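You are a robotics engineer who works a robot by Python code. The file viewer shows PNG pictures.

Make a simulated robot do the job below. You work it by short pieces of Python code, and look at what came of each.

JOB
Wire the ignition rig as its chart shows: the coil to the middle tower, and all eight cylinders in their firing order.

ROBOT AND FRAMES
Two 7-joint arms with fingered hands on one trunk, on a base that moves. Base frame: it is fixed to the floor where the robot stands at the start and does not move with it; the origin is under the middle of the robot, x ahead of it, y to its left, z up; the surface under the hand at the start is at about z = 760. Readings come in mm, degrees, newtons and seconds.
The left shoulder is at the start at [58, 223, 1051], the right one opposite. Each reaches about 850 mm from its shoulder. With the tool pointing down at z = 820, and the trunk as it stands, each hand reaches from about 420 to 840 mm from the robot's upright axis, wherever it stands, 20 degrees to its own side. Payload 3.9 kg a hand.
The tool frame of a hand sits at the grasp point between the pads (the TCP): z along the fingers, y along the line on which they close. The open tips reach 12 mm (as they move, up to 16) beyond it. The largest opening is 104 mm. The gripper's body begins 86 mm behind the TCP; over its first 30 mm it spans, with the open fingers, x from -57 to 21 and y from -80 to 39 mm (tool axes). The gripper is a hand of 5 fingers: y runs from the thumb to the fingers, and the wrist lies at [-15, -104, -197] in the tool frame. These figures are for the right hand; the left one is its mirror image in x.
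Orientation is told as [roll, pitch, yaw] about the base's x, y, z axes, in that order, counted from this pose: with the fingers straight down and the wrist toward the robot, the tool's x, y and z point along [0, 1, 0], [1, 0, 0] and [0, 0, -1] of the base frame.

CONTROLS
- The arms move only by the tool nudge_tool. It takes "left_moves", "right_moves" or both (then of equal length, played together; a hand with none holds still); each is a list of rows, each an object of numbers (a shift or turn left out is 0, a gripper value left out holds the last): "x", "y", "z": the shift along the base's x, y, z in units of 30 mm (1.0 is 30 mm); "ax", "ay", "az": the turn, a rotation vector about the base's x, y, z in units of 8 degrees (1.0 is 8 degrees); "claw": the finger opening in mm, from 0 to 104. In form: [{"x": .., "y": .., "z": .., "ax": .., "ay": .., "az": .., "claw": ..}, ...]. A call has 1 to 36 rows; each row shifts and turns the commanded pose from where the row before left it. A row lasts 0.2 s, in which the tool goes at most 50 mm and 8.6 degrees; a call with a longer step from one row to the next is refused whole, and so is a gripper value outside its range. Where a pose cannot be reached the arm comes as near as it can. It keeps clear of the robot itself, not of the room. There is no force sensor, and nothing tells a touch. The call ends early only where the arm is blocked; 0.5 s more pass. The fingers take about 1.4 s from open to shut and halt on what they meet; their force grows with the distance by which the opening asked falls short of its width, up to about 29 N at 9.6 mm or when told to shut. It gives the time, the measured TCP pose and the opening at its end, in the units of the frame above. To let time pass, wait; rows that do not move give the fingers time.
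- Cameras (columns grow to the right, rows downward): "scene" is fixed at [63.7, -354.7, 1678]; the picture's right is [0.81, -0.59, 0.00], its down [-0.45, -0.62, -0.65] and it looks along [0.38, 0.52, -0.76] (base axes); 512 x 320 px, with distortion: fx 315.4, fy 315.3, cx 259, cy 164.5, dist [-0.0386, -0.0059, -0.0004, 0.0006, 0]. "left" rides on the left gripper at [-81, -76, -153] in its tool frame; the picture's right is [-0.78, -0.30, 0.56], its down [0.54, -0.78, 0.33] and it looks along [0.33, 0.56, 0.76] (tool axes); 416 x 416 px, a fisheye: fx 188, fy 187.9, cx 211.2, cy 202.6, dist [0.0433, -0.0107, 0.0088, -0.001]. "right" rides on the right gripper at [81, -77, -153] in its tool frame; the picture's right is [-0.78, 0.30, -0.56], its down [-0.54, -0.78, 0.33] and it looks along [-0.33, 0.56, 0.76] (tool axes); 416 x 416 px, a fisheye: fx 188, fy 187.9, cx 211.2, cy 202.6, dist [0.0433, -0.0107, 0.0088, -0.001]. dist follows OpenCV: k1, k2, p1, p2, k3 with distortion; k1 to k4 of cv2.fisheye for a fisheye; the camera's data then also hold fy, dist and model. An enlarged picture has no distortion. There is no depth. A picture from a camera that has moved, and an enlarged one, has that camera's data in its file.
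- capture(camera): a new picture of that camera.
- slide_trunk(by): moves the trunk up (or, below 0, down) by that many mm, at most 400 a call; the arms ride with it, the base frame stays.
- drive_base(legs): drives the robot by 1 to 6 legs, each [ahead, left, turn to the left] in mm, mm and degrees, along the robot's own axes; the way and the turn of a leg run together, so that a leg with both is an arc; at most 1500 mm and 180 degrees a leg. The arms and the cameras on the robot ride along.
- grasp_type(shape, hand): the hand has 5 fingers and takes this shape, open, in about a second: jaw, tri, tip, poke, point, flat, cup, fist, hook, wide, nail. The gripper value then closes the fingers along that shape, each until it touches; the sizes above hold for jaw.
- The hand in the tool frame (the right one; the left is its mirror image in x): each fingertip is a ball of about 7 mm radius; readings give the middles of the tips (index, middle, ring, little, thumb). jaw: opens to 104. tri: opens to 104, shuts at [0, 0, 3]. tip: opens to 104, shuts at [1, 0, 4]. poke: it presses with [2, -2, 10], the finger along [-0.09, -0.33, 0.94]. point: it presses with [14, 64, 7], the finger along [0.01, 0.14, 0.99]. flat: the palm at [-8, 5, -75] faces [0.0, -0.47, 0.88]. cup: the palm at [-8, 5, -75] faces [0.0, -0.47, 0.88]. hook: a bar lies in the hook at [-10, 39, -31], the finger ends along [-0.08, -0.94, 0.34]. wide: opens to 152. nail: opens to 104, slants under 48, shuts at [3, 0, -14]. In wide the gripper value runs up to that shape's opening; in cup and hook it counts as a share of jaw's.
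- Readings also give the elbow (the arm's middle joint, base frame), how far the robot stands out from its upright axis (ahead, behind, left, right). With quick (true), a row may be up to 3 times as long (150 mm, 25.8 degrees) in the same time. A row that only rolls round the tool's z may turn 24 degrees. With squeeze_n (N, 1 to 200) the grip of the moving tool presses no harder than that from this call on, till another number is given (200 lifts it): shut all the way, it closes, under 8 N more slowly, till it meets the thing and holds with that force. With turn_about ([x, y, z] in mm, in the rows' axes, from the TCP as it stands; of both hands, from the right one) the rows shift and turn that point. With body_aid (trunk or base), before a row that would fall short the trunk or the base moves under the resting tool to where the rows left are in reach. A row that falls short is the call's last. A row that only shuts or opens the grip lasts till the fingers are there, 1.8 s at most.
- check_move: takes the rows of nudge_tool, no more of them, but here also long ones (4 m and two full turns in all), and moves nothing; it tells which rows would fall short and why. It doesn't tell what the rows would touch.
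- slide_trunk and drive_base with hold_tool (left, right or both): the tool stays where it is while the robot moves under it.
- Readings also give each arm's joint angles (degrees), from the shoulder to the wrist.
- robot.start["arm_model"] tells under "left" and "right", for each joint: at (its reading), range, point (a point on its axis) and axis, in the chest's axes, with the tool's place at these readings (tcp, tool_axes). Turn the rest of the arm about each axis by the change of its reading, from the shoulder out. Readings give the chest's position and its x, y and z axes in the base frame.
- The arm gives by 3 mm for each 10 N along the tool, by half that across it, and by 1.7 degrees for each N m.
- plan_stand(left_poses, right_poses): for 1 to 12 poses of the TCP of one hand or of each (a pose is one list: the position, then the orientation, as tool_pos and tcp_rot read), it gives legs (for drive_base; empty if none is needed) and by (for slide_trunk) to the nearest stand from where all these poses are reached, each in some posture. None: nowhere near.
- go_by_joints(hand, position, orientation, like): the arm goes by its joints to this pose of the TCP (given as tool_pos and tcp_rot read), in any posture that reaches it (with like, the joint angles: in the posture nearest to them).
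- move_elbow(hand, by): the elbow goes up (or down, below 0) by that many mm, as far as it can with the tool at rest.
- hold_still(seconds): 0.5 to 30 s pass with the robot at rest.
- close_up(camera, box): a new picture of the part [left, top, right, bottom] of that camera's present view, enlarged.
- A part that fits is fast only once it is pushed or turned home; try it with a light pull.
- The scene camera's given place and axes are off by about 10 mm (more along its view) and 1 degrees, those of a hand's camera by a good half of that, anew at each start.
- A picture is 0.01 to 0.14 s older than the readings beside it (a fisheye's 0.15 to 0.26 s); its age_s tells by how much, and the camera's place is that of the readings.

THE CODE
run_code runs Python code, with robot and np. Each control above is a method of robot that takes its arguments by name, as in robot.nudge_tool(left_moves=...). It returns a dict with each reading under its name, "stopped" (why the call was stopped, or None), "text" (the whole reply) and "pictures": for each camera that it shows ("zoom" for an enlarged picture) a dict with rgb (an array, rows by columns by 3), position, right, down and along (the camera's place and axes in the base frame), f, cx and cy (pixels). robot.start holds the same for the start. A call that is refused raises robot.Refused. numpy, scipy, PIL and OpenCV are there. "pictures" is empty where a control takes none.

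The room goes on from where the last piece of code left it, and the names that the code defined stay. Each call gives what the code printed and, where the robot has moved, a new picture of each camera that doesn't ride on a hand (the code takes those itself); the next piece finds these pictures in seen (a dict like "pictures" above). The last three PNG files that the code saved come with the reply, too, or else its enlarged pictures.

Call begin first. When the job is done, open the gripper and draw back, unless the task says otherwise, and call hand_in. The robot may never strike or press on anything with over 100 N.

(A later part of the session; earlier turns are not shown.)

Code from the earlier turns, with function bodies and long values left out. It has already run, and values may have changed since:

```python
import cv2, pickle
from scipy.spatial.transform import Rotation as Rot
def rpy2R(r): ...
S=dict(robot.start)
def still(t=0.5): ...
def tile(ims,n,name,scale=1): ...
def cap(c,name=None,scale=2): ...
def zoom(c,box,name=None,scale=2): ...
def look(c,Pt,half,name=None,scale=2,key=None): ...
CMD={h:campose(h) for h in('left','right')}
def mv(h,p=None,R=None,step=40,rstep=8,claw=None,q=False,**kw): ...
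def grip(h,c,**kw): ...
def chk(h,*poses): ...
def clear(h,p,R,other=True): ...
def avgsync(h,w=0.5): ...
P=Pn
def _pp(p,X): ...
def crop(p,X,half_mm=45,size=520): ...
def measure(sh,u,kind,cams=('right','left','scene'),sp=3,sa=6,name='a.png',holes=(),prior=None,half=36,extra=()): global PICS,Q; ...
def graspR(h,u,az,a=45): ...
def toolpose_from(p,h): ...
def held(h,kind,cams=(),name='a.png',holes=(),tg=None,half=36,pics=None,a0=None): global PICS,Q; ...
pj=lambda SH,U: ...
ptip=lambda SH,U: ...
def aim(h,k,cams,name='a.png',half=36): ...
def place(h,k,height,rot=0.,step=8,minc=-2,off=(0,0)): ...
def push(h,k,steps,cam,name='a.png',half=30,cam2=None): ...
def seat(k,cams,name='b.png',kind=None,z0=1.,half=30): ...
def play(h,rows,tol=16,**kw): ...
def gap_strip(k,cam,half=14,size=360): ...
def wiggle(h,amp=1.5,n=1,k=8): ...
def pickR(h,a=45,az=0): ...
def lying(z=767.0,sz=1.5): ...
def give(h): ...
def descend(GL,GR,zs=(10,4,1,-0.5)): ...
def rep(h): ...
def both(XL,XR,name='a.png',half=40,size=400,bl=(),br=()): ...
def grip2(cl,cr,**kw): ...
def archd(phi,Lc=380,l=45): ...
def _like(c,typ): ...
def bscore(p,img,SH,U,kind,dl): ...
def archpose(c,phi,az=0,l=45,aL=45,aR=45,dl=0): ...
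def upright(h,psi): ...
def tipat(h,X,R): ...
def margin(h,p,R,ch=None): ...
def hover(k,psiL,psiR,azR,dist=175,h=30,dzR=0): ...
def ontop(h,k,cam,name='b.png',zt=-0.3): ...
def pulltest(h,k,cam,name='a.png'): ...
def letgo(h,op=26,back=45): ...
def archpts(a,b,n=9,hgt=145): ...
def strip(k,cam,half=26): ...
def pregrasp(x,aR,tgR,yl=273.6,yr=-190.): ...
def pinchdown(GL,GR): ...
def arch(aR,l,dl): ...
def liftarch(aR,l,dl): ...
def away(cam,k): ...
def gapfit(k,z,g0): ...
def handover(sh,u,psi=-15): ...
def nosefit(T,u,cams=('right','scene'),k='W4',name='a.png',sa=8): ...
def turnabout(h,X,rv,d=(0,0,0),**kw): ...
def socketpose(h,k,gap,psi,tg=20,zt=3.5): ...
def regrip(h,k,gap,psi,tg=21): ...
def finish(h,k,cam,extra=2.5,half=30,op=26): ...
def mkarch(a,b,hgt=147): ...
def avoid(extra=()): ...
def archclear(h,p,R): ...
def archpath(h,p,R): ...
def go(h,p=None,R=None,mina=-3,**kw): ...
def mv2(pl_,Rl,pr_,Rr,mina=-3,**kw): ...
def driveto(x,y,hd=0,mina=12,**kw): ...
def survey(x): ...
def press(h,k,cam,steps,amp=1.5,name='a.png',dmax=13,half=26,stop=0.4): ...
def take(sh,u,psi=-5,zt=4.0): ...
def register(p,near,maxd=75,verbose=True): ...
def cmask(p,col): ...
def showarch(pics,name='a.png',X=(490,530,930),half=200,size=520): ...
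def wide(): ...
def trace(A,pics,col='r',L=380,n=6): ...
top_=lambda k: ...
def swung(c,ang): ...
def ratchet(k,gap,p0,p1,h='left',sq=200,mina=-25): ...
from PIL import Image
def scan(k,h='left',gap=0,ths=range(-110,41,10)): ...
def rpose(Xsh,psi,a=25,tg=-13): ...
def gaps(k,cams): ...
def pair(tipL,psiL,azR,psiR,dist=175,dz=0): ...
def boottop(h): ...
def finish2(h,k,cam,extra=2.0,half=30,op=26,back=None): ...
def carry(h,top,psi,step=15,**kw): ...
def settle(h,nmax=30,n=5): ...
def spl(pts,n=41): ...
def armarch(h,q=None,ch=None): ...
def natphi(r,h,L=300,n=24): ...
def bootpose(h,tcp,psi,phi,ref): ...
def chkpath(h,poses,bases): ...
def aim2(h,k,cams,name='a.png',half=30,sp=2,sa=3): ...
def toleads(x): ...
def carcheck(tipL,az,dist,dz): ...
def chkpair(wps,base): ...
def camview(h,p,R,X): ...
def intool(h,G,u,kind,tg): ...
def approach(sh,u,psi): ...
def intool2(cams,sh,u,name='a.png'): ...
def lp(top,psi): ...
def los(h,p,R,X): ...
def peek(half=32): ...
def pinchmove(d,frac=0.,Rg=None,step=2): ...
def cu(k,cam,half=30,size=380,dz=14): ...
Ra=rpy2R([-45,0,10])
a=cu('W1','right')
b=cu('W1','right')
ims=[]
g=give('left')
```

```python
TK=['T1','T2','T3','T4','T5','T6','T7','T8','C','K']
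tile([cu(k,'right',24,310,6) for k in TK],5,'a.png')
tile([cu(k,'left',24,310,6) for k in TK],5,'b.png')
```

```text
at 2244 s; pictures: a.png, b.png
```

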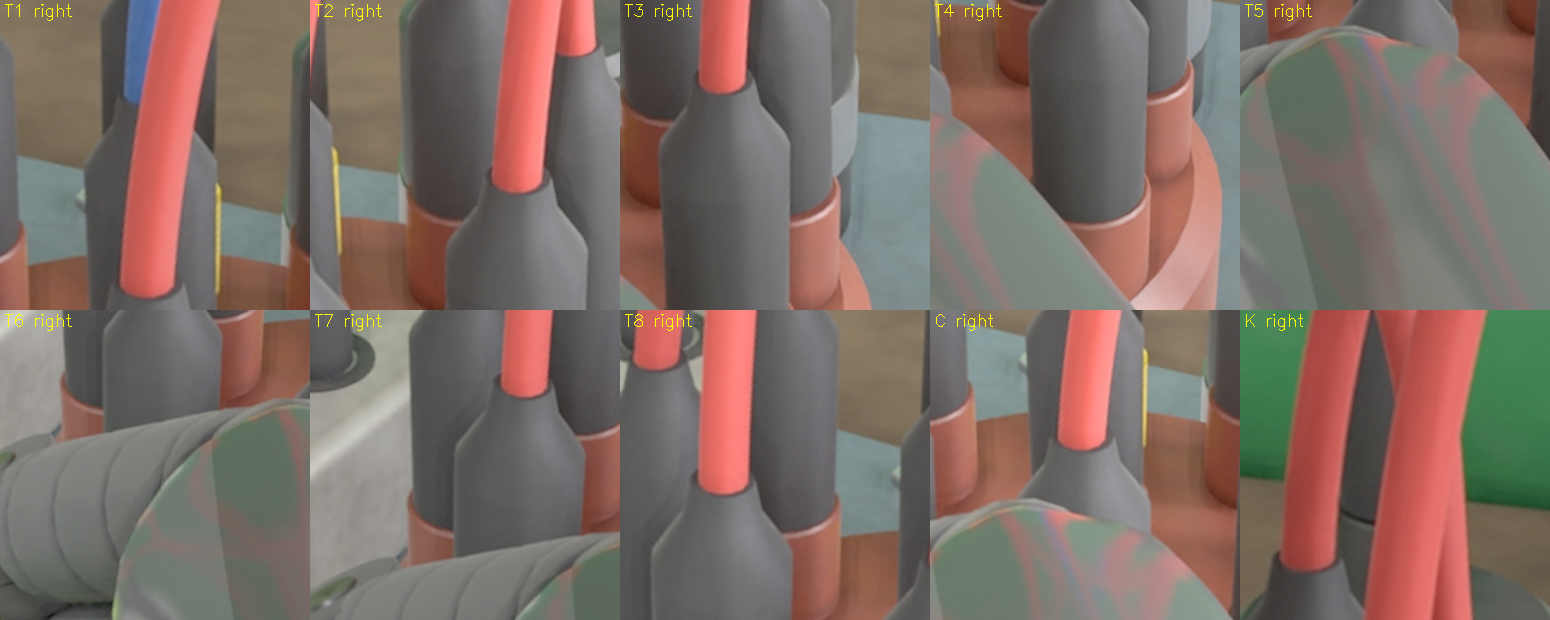

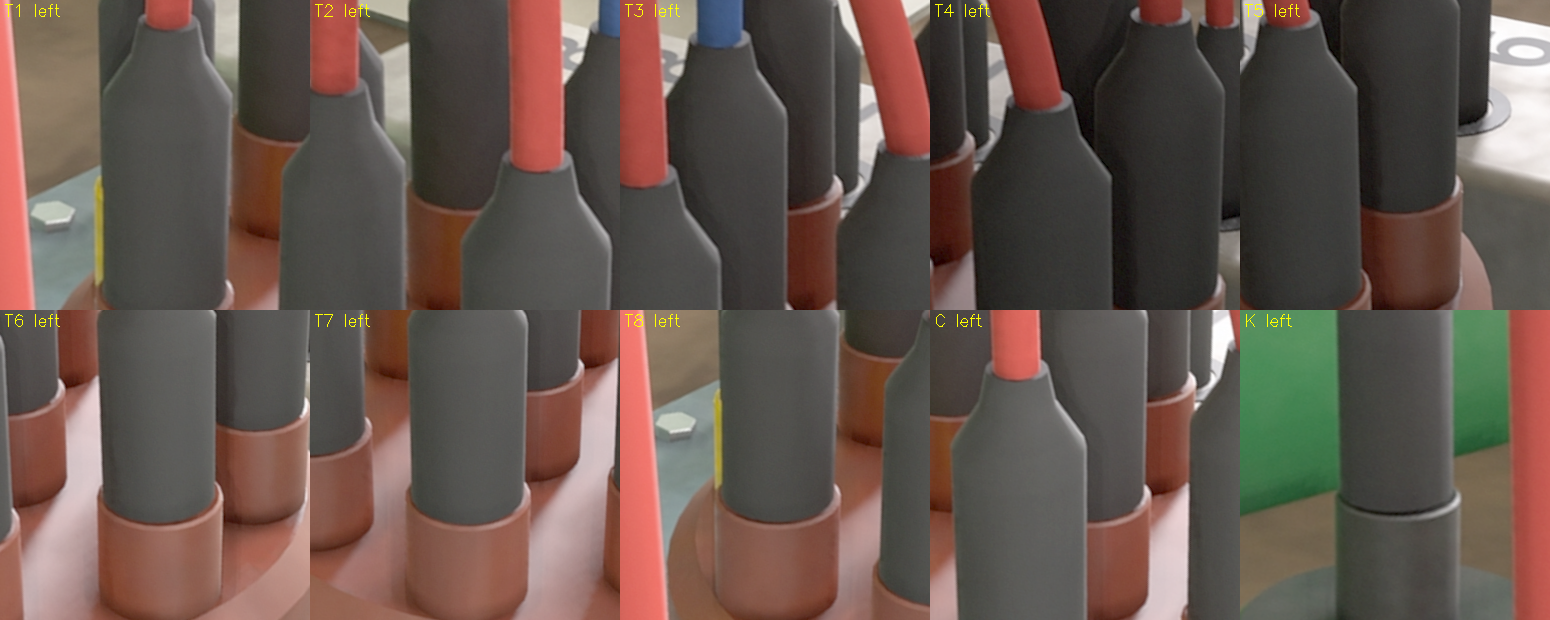

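```python
print(chk('right',(np.array([315,450,935.]),rpy2R([62,0,0])),(np.array([305,340,925.]),rpy2R([62,0,10]))))
go('right',np.array([315,450,935.]),rpy2R([62,0,0]),step=20,minc=8,mina=8); still(0.5)
A1=[cu(k,'right') for k in('W5','W6','W7','W8')]
go('left',np.array([440,750,870.]),rpy2R([-45,0,5]),step=20,minc=8,mina=5)
go('left',np.array([545,760,875.]),rpy2R([-45,0,-12]),step=20,minc=8,mina=5); still(1)
A2=[cu(k,'left',24,380,6) for k in('T1','T2','C','K')]
tile(A1+A2,4,'a.png')
```

```text
every row is in reach
at 2250 s; pictures: scene, a.png
```

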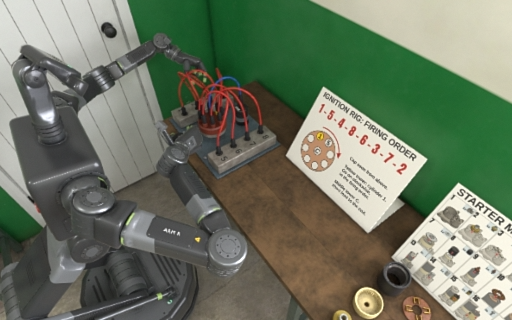

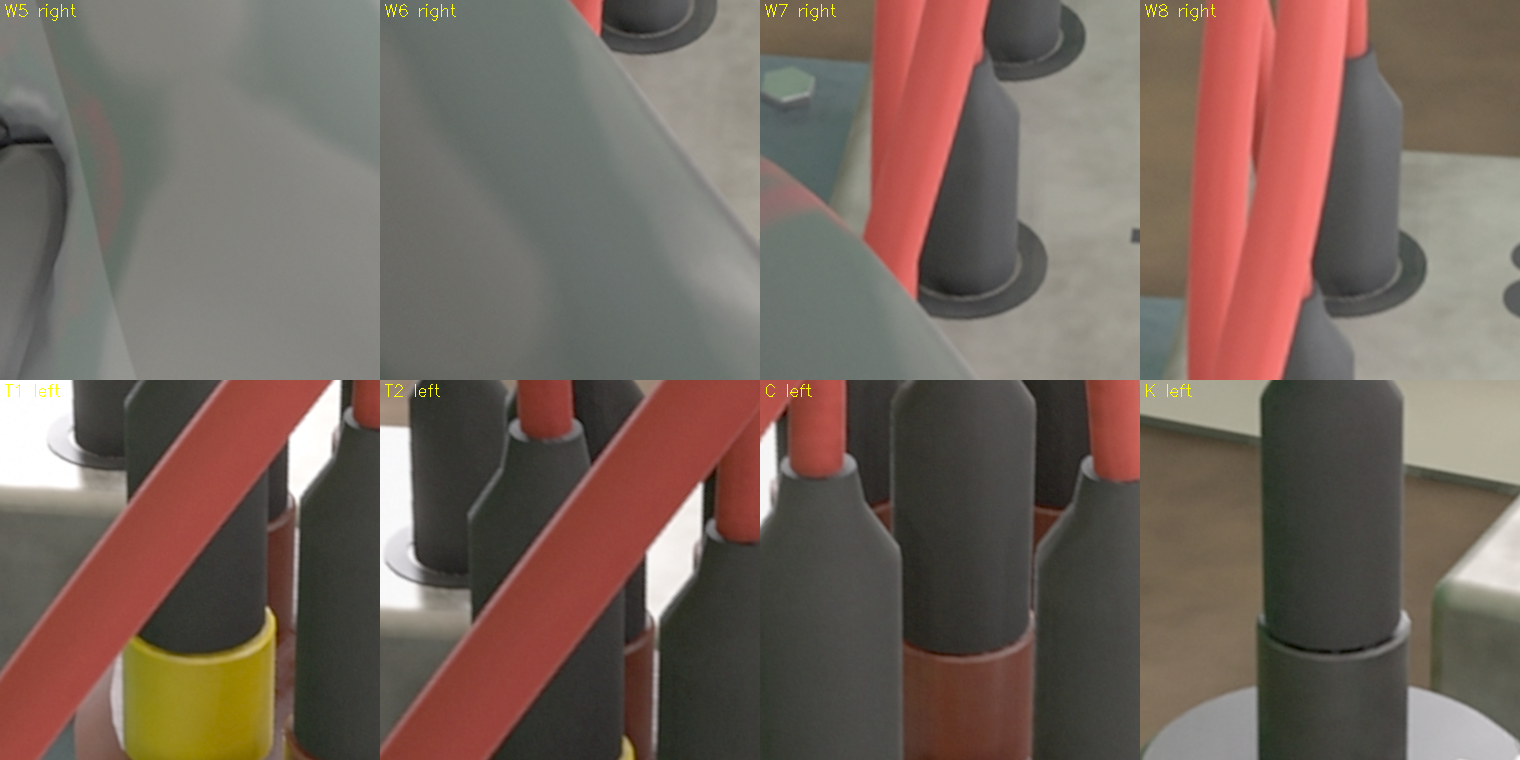

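```python
def cz(k,cam,half=12,size=500,dz=0,hp=12):
    z=look(cam,P[k]+[0,0,dz],hp)
    im=np.clip(255*(crop(z,P[k]+[0,0,dz],half,size)['rgb']/255.)**0.55,0,255).astype(np.uint8).copy()
    cv2.putText(im,k+' '+cam,(4,16),cv2.FONT_HERSHEY_SIMPLEX,0.55,(255,255,0),1); return im
A2=[cz('K','left'),cz('C','left'),cz('T1','left')]
go('right',np.array([305,340,925.]),rpy2R([62,0,10]),step=20,minc=8,mina=8); still(0.5)
tile(A2,3,'a.png')
tile([cu(k,'right') for k in('W5','W6','W7','W8')]+[cu(k,'scene') for k in('W5','W6','W7','W8')],4,'b.png')
for h,rng_ in (('left',range(-75,46,15)),('right',range(-30,91,15))):
    for ps in rng_:
        p,R=socketpose(h,'K',1,ps,20); print(h,ps,clear(h,p,R,False)[:1],[x for x in archclear(h,p,R) if x[2] not in('bootK',)][:3])
```

```text
left -75 [(11, 'index', 'coil')] [(15, 'index', 'K'), (72, 'thumbK', 'T3'), (81, 'thumb', 'bootT1')]
left -60 [(11, 'index', 'coil')] [(15, 'thumb', 'K'), (50, 'flange', 'T3'), (77, 'thumb', 'bootT1')]
left -45 [(11, 'index', 'coil')] [(15, 'index', 'K'), (19, 'flange', 'T3'), (74, 'thumb', 'bootT1')]
left -30 [(11, 'index', 'coil')] [(-11, 'flange', 'T3'), (15, 'index', 'K'), (64, 'camera', 'T1')]
left -15 [(11, 'index', 'coil')] [(-28, 'flange', 'T3'), (15, 'thumb', 'K'), (34, 'wrist', 'T8')]
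left 0 [(11, 'index', 'coil')] [(-24, 'hand', 'T3'), (-12, 'wrist', 'T8'), (15, 'index', 'K')]
left 15 [(11, 'index', 'coil')] [(-51, 'wrist', 'T8'), (-32, 'wrist', 'T1'), (-29, 'hand', 'T3')]
left 30 [(11, 'index', 'coil')] [(-48, 'wrist', 'T1'), (-43, 'wrist', 'T8'), (-17, 'hand', 'T3')]
left 45 [(11, 'index', 'coil')] [(-34, 'flange', 'T8'), (-25, 'flange', 'T1'), (-17, 'flange', 'T7')]
right -30 [(11, 'index', 'coil')] [(-40, 'wrist', 'T5'), (-15, 'flange', 'T2'), (-15, 'wrist', 'T4')]
right -15 [(11, 'index', 'coil')] [(-54, 'wrist', 'T2'), (-51, 'wrist', 'T5'), (-29, 'flange', 'T7')]
right 0 [(11, 'index', 'coil')] [(-30, 'flange', 'T7'), (-30, 'wrist', 'T5'), (-28, 'wrist', 'T2')]
right 15 [(11, 'index', 'coil')] [(-41, 'flange', 'T4'), (1, 'flange', 'T7'), (13, 'wrist', 'T5')]
right 30 [(11, 'index', 'coil')] [(-19, 'flange', 'T4'), (15, 'index', 'K'), (33, 'flange', 'T7')]
right 45 [(11, 'index', 'coil')] [(12, 'flange', 'T4'), (15, 'index', 'K'), (55, 'camera', 'T7')]
right 60 [(11, 'index', 'coil')] [(15, 'thumb', 'K'), (43, 'flange', 'T4'), (75, 'camera', 'T7')]
right 75 [(11, 'index', 'coil')] [(15, 'index', 'K'), (63, 'camera', 'T4'), (81, 'thumb', 'bootT2')]
right 90 [(-11, 'wrist', 'wall')] [(15, 'index', 'K'), (83, 'camera', 'T4'), (85, 'index', 'bootT1')]
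at 2253 s; pictures: scene, a.png, b.png
```

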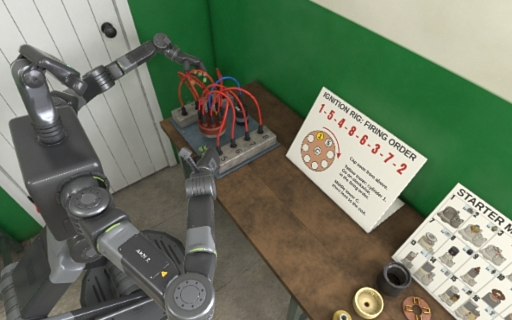

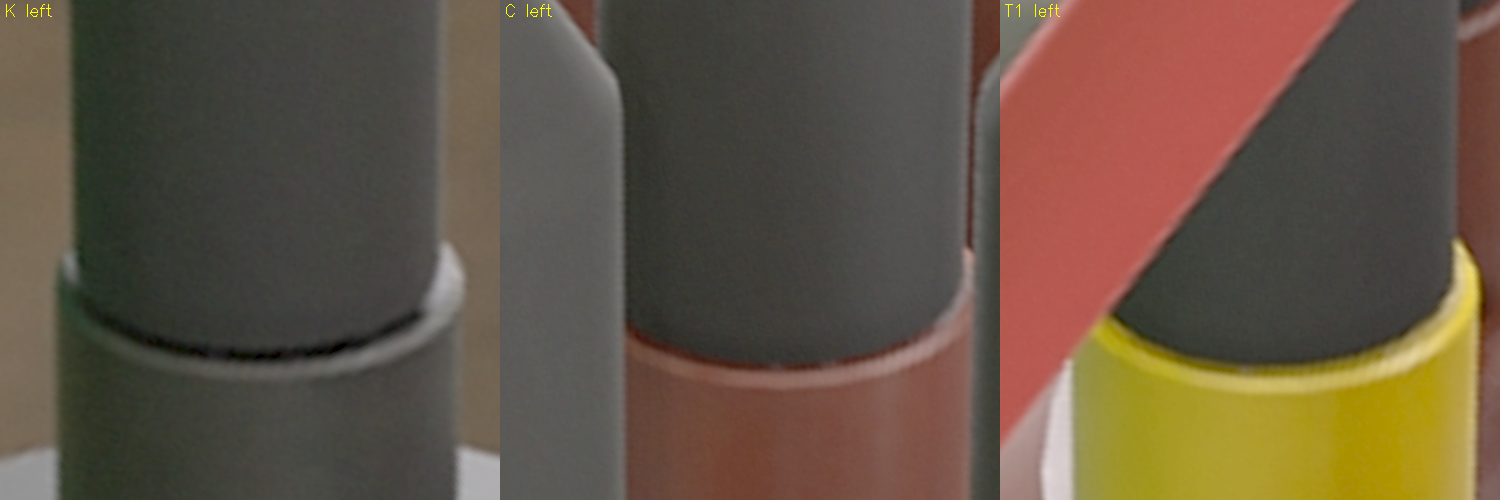

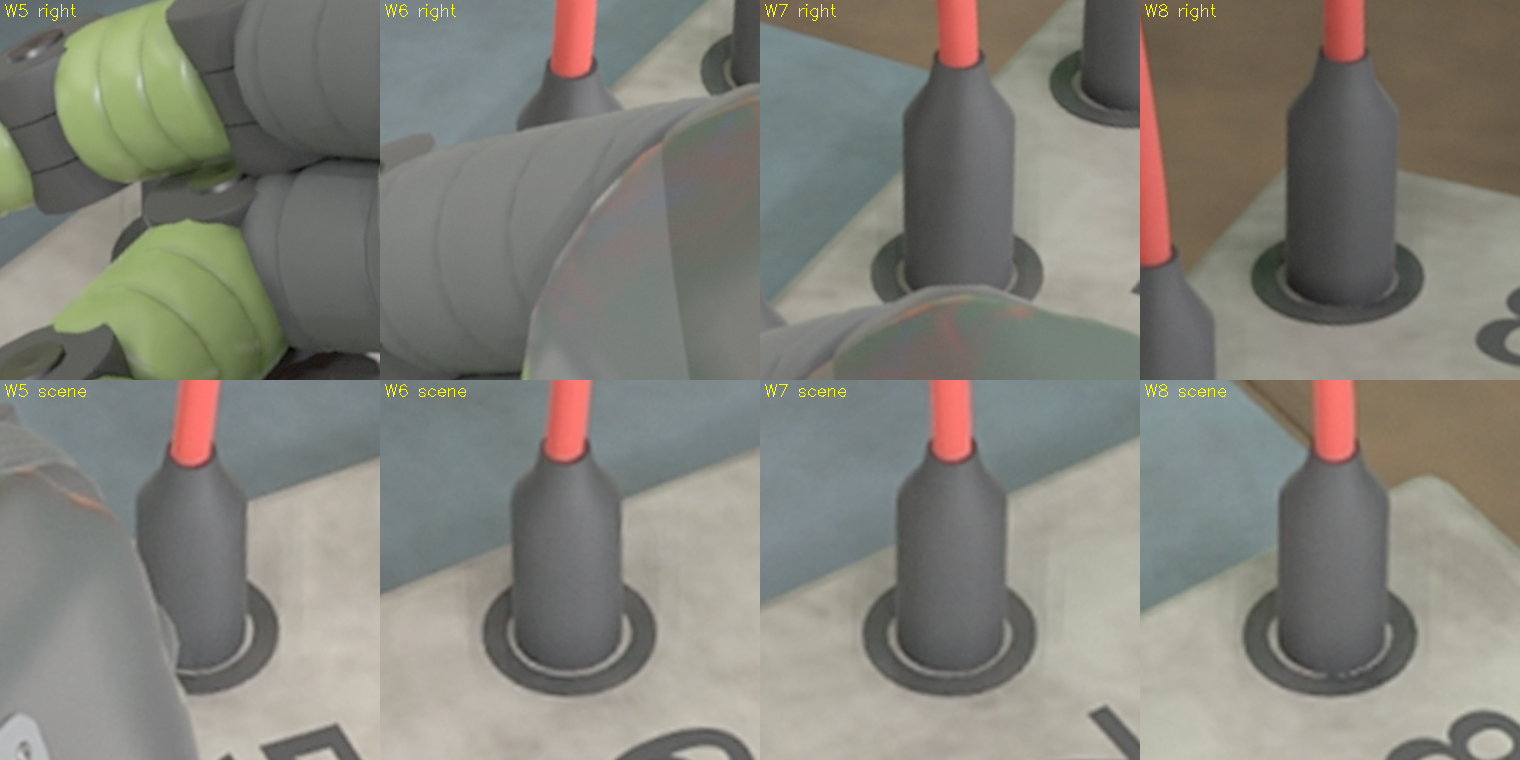

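```python
for p,r in [((330,270,880),[60,0,10]),((380,270,870),[55,0,20]),((420,270,870),[50,0,10]),((450,280,860),[50,0,0])]:
    p=np.array(p,float);R=rpy2R(r); print(p,r,clear('right',p,R)[:1],archclear('right',p,R)[:1],chk('right',(p,R))[:50])
    for k in ('W5','W6','W7','W8'): print('   ',k,camview('right',p,R,P[k])[2])
```

```text
[330. 270. 880.] [60, 0, 10] [(90, 'index', 'bankR')] [(120, 'index', 'T2')] every row is in reach
    W5 az 57 el 39 d 339 offaxis 5 selfocc 25
    W6 az 47 el 35 d 371 offaxis 8 selfocc 29
    W7 az 39 el 31 d 410 offaxis 15 selfocc 32
    W8 az 33 el 28 d 455 offaxis 21 selfocc 36
[380. 270. 870.] [55, 0, 20] [(74, 'index', 'bankR')] [(98, 'index', 'bootW5')] every row is in reach
    W5 az 70 el 42 d 312 offaxis 9 selfocc 30
    W6 az 57 el 39 d 335 offaxis 7 selfocc 31
    W7 az 46 el 35 d 367 offaxis 14 selfocc 28
    W8 az 39 el 31 d 406 offaxis 21 selfocc 31
[420. 270. 870.] [50, 0, 10] [(76, 'index', 'bankR')] [(100, 'index', 'bootW5')] every row is in reach
    W5 az 73 el 46 d 296 offaxis 20 selfocc 45
    W6 az 58 el 43 d 316 offaxis 11 selfocc 40
    W7 az 46 el 38 d 346 offaxis 10 selfocc 42
    W8 az 38 el 34 d 384 offaxis 15 selfocc 40
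[450. 280. 860.] [50, 0, 0] [(65, 'index', 'bankR')] [(90, 'index', 'bootW6')] every row is in reach
    W5 az 76 el 49 d 272 offaxis 28 selfocc 47
    W6 az 59 el 45 d 288 offaxis 17 selfocc 45
    W7 az 46 el 40 d 317 offaxis 12 selfocc 46
    W8 az 37 el 35 d 356 offaxis 13 selfocc 47
at 2253 s; pictures: scene
```

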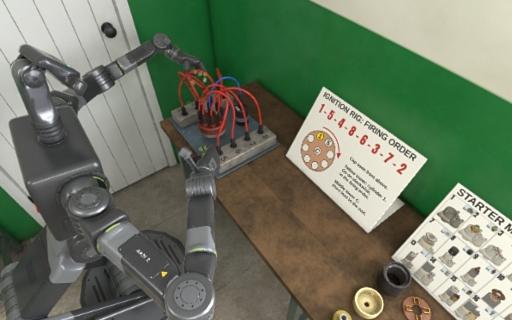

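```python
go('right',np.array([330,270,880.]),rpy2R([60,0,10]),step=15,minc=8,mina=8); still(1); print(S['right_elbow'])
A=[cz(k,'right',17,380) for k in('W5','W6','W7','W8')]+[cz(k,'left',17,380) for k in('W1','W2','W3','W4')]
tile(A,4,'a.png')
for k in ('W1','W2','W3','W4'): print(k,camview('left',*CMD['left'],P[k])[2])
```

```text
[34.1, -119.9, 1033.4]
W1 az -113 el 53 d 283 offaxis 43 selfocc 47
W2 az -91 el 55 d 275 offaxis 30 selfocc 47
W3 az -68 el 53 d 282 offaxis 17 selfocc 35
W4 az -51 el 48 d 303 offaxis 8 selfocc 29
at 2255 s; pictures: scene, a.png
```

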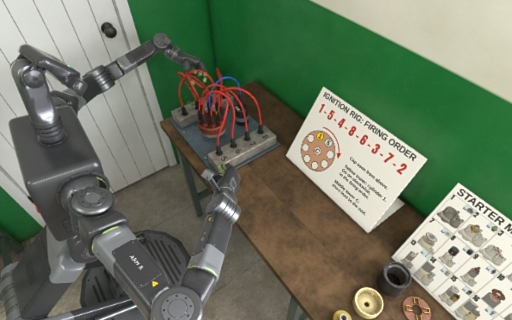

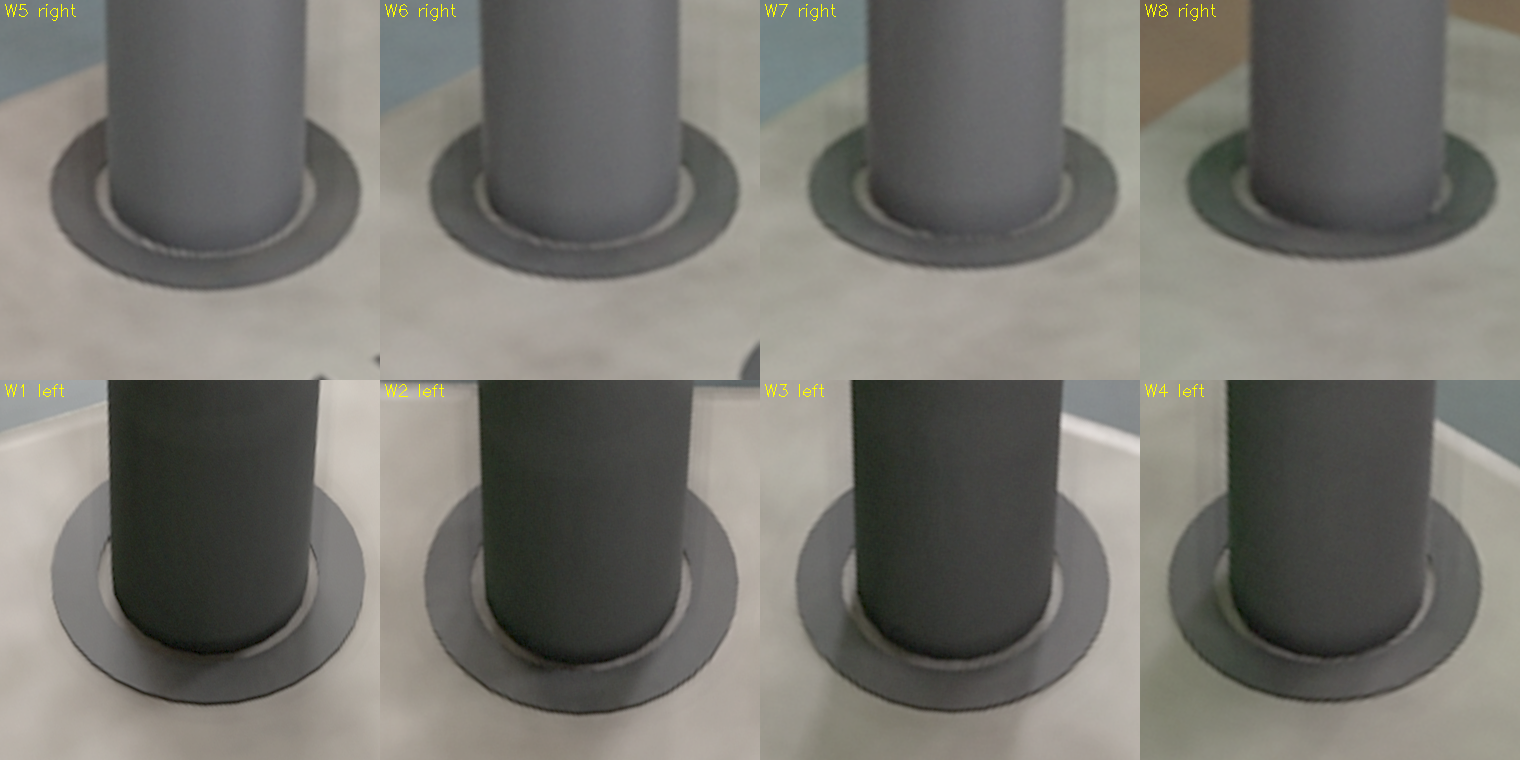

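```python
Ra=rpy2R([-45,0,5]); Rb_=rpy2R([-40,0,25])
W=[(np.array([520,785,930.]),Ra),(np.array([420,785,950.]),Ra),(np.array([330,760,960.]),rpy2R([-42,0,15])),(np.array([270,720,960.]),Rb_)]
print(chk('left',*W))
for p,R in W: print(p,clear('left',p,R)[:2],archclear('left',p,R)[:1])
for p,R in W:
    go('left',p,R,step=20,minc=10,mina=10); print(S['left_elbow'])
    if S['left_elbow'][1]>1015: break
Image.fromarray(zoom('scene',[275,80,435,235])['rgb']).resize((1024,640),Image.LANCZOS).save('b.png')
```

```text
left hand would fall short: row 7 (row 7: joint 4 at its end (1 is at the shoulder); short by 16.0 mm and 2.0 degrees; the last pose is in reach with the trunk moved by -100.0 mm; with body_aid the robot looks for a place from which the rows are in reach)
[520. 785. 930.] [(120, 'thumb', 'bankL'), (123, 'wrist', 'wall')] [(102, 'thumb', 'T8')]
[420. 785. 950.] [(123, 'wrist', 'wall'), (137, 'thumb', 'bankL')] [(100, 'index', 'T8')]
[330. 760. 960.] [(144, 'index', 'bankL'), (177, 'wrist', 'wall')] [(114, 'index', 'T1')]
[270. 720. 960.] [(163, 'index', 'bankL'), (193, 'index', 'table')] [(128, 'index', 'T1')]
[111.4, 942.3, 983.0]
[4.4, 978.2, 1039.5]
[-93.4, 957.3, 1131.2]
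Traceback (most recent call last):
  File "code324", line 6, in <module>
    go('left',p,R,step=20,minc=10,mina=10); print(S['left_elbow'])
    ~~^^^^^^^^^^^^^^^^^^^^^^^^^^^^^^^^^^^^
  File "code104", line 21, in go
    return _go(h,p,R,**kw)
  File "code23", line 35, in go
    if 'every row' not in t: raise Exception(t)
                             ^^^^^^^^^^^^^^^^^^
Exception: left hand would fall short: row 1 (row 1: joint 4 at its end (1 is at the shoulder); short by 15.0 mm and 2.0 degrees; the last pose is in reach with the trunk moved by -100.0 mm; with body_aid the robot looks for a place from which the rows are in reach)
at 2261 s; pictures: scene
```

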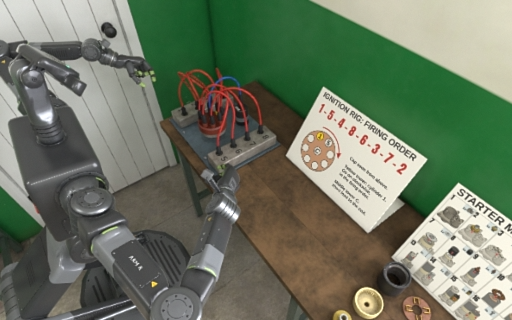

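```python
p=np.array([300,190,950.]);R=rpy2R([55,0,10]); print(chk('right',(p,R)),clear('right',p,R)[:2])
go('right',p,R,step=20,minc=10,mina=10)
grip('right',90); grip('left',90)
still(30)
s0=robot.start['pictures']['scene']['rgb']; s1=cap('scene')['rgb']
Image.fromarray(np.vstack([cv2.resize(s0,(1024,640),interpolation=cv2.INTER_CUBIC),cv2.resize(s1,(1024,640),interpolation=cv2.INTER_CUBIC)])).save('a.png')
c1=zoom('scene',[275,80,435,235])['rgb']; c2=zoom('scene',[155,55,290,185])['rgb']
Image.fromarray(np.vstack([cv2.resize(c1,(1024,640),interpolation=cv2.INTER_CUBIC),cv2.resize(c2,(1024,640),interpolation=cv2.INTER_CUBIC)])).save('b.png')
tile([cz(k,'left',17,380) for k in('W1','W2','W3','W4')]+[cz(k,'right',17,380) for k in('W5','W6','W7','W8')],4,'c.png')
```

```text
every row is in reach [(165, 'littleK', 'table'), (200, 'index', 'bankR')]
right open 90.8 [[-0.2, 51.8, 3.7], [-8.0, -2.8, -46.9], [0.1, -53.3, 3.4]]
left open 92.4 [[-0.5, 53.1, 4.1], [9.5, -3.9, -48.2], [0.6, -53.4, 2.4]]
at 2296 s; pictures: scene, a.png, b.png, c.png
```

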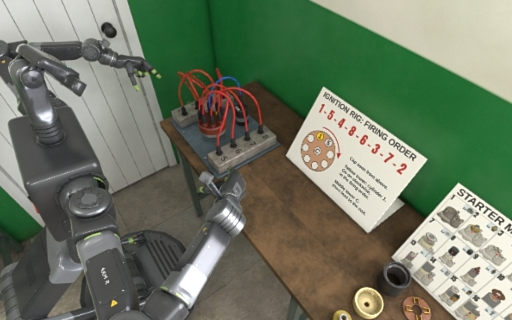

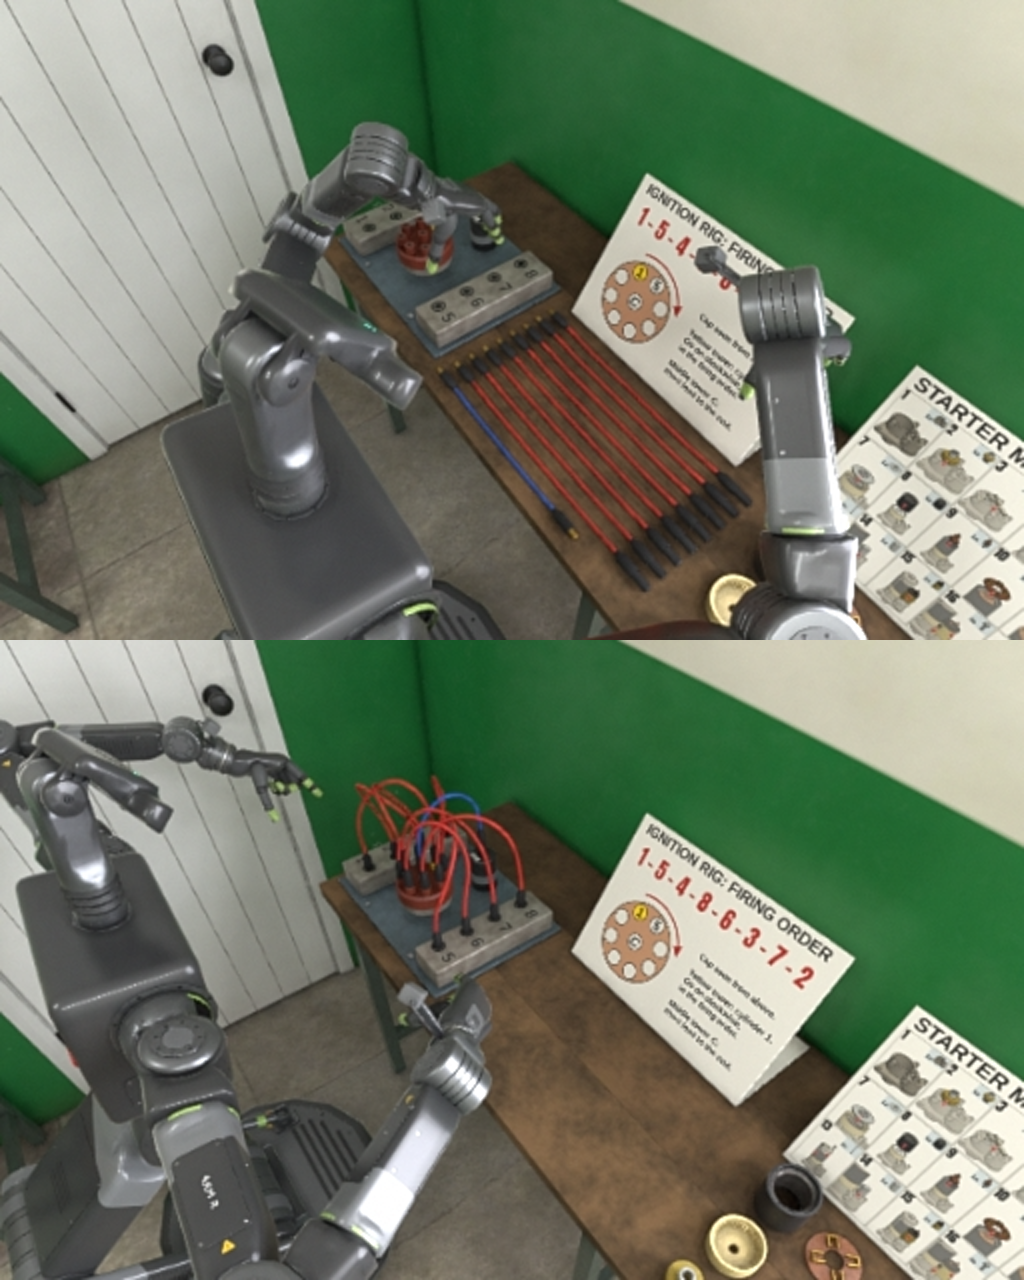

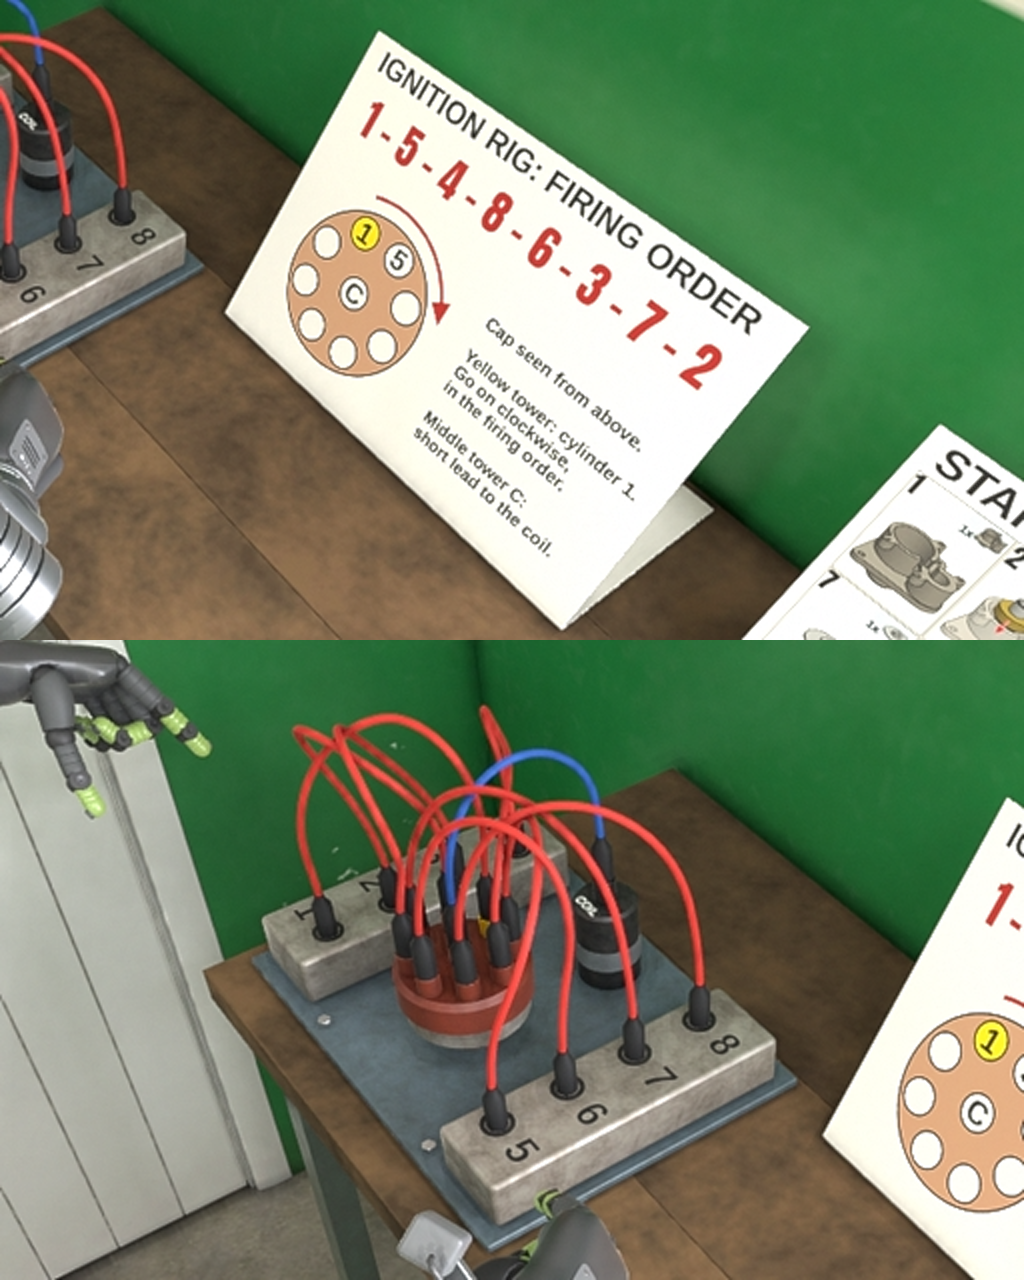

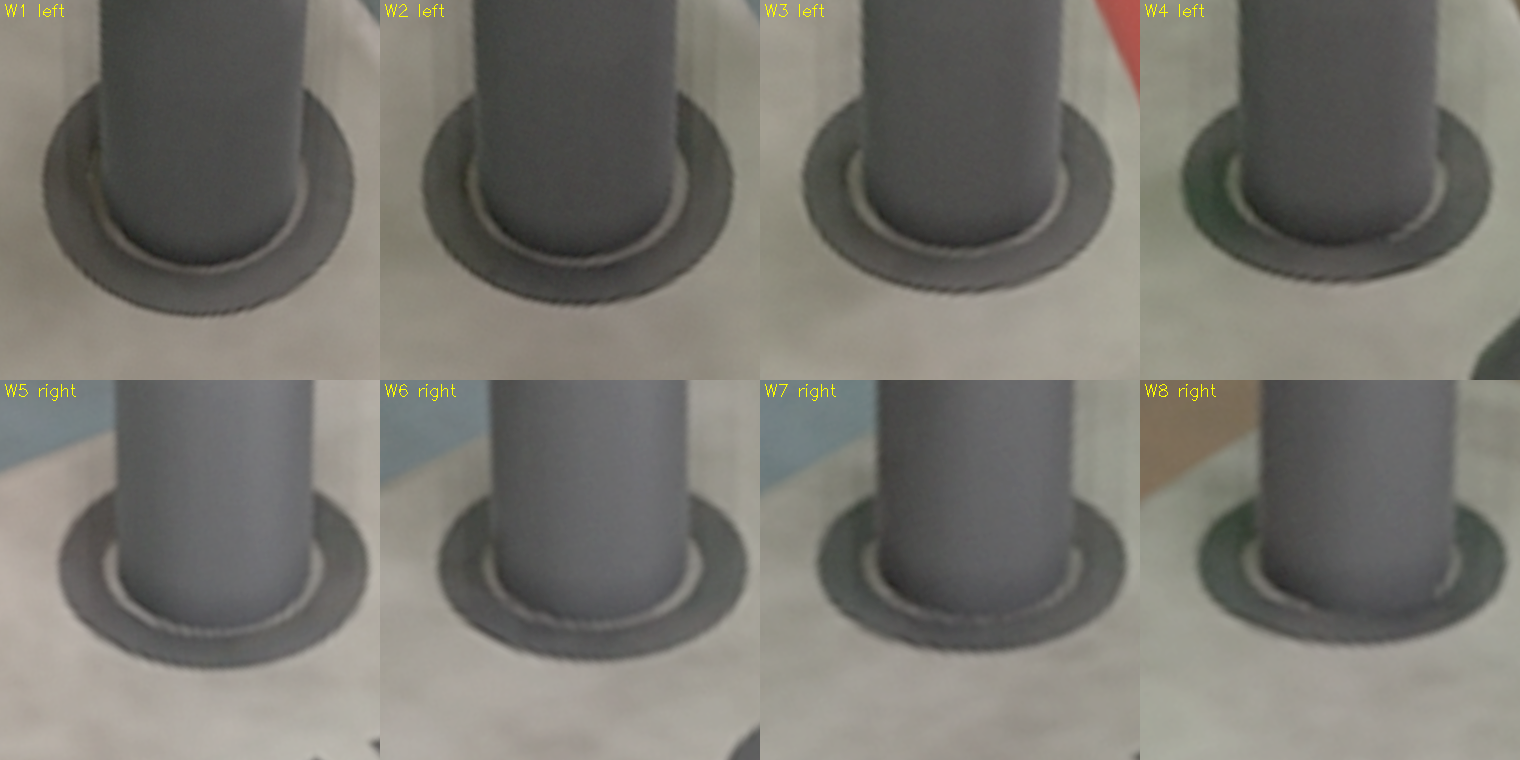

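Request:
hand_in()

```text
Handed in.
```

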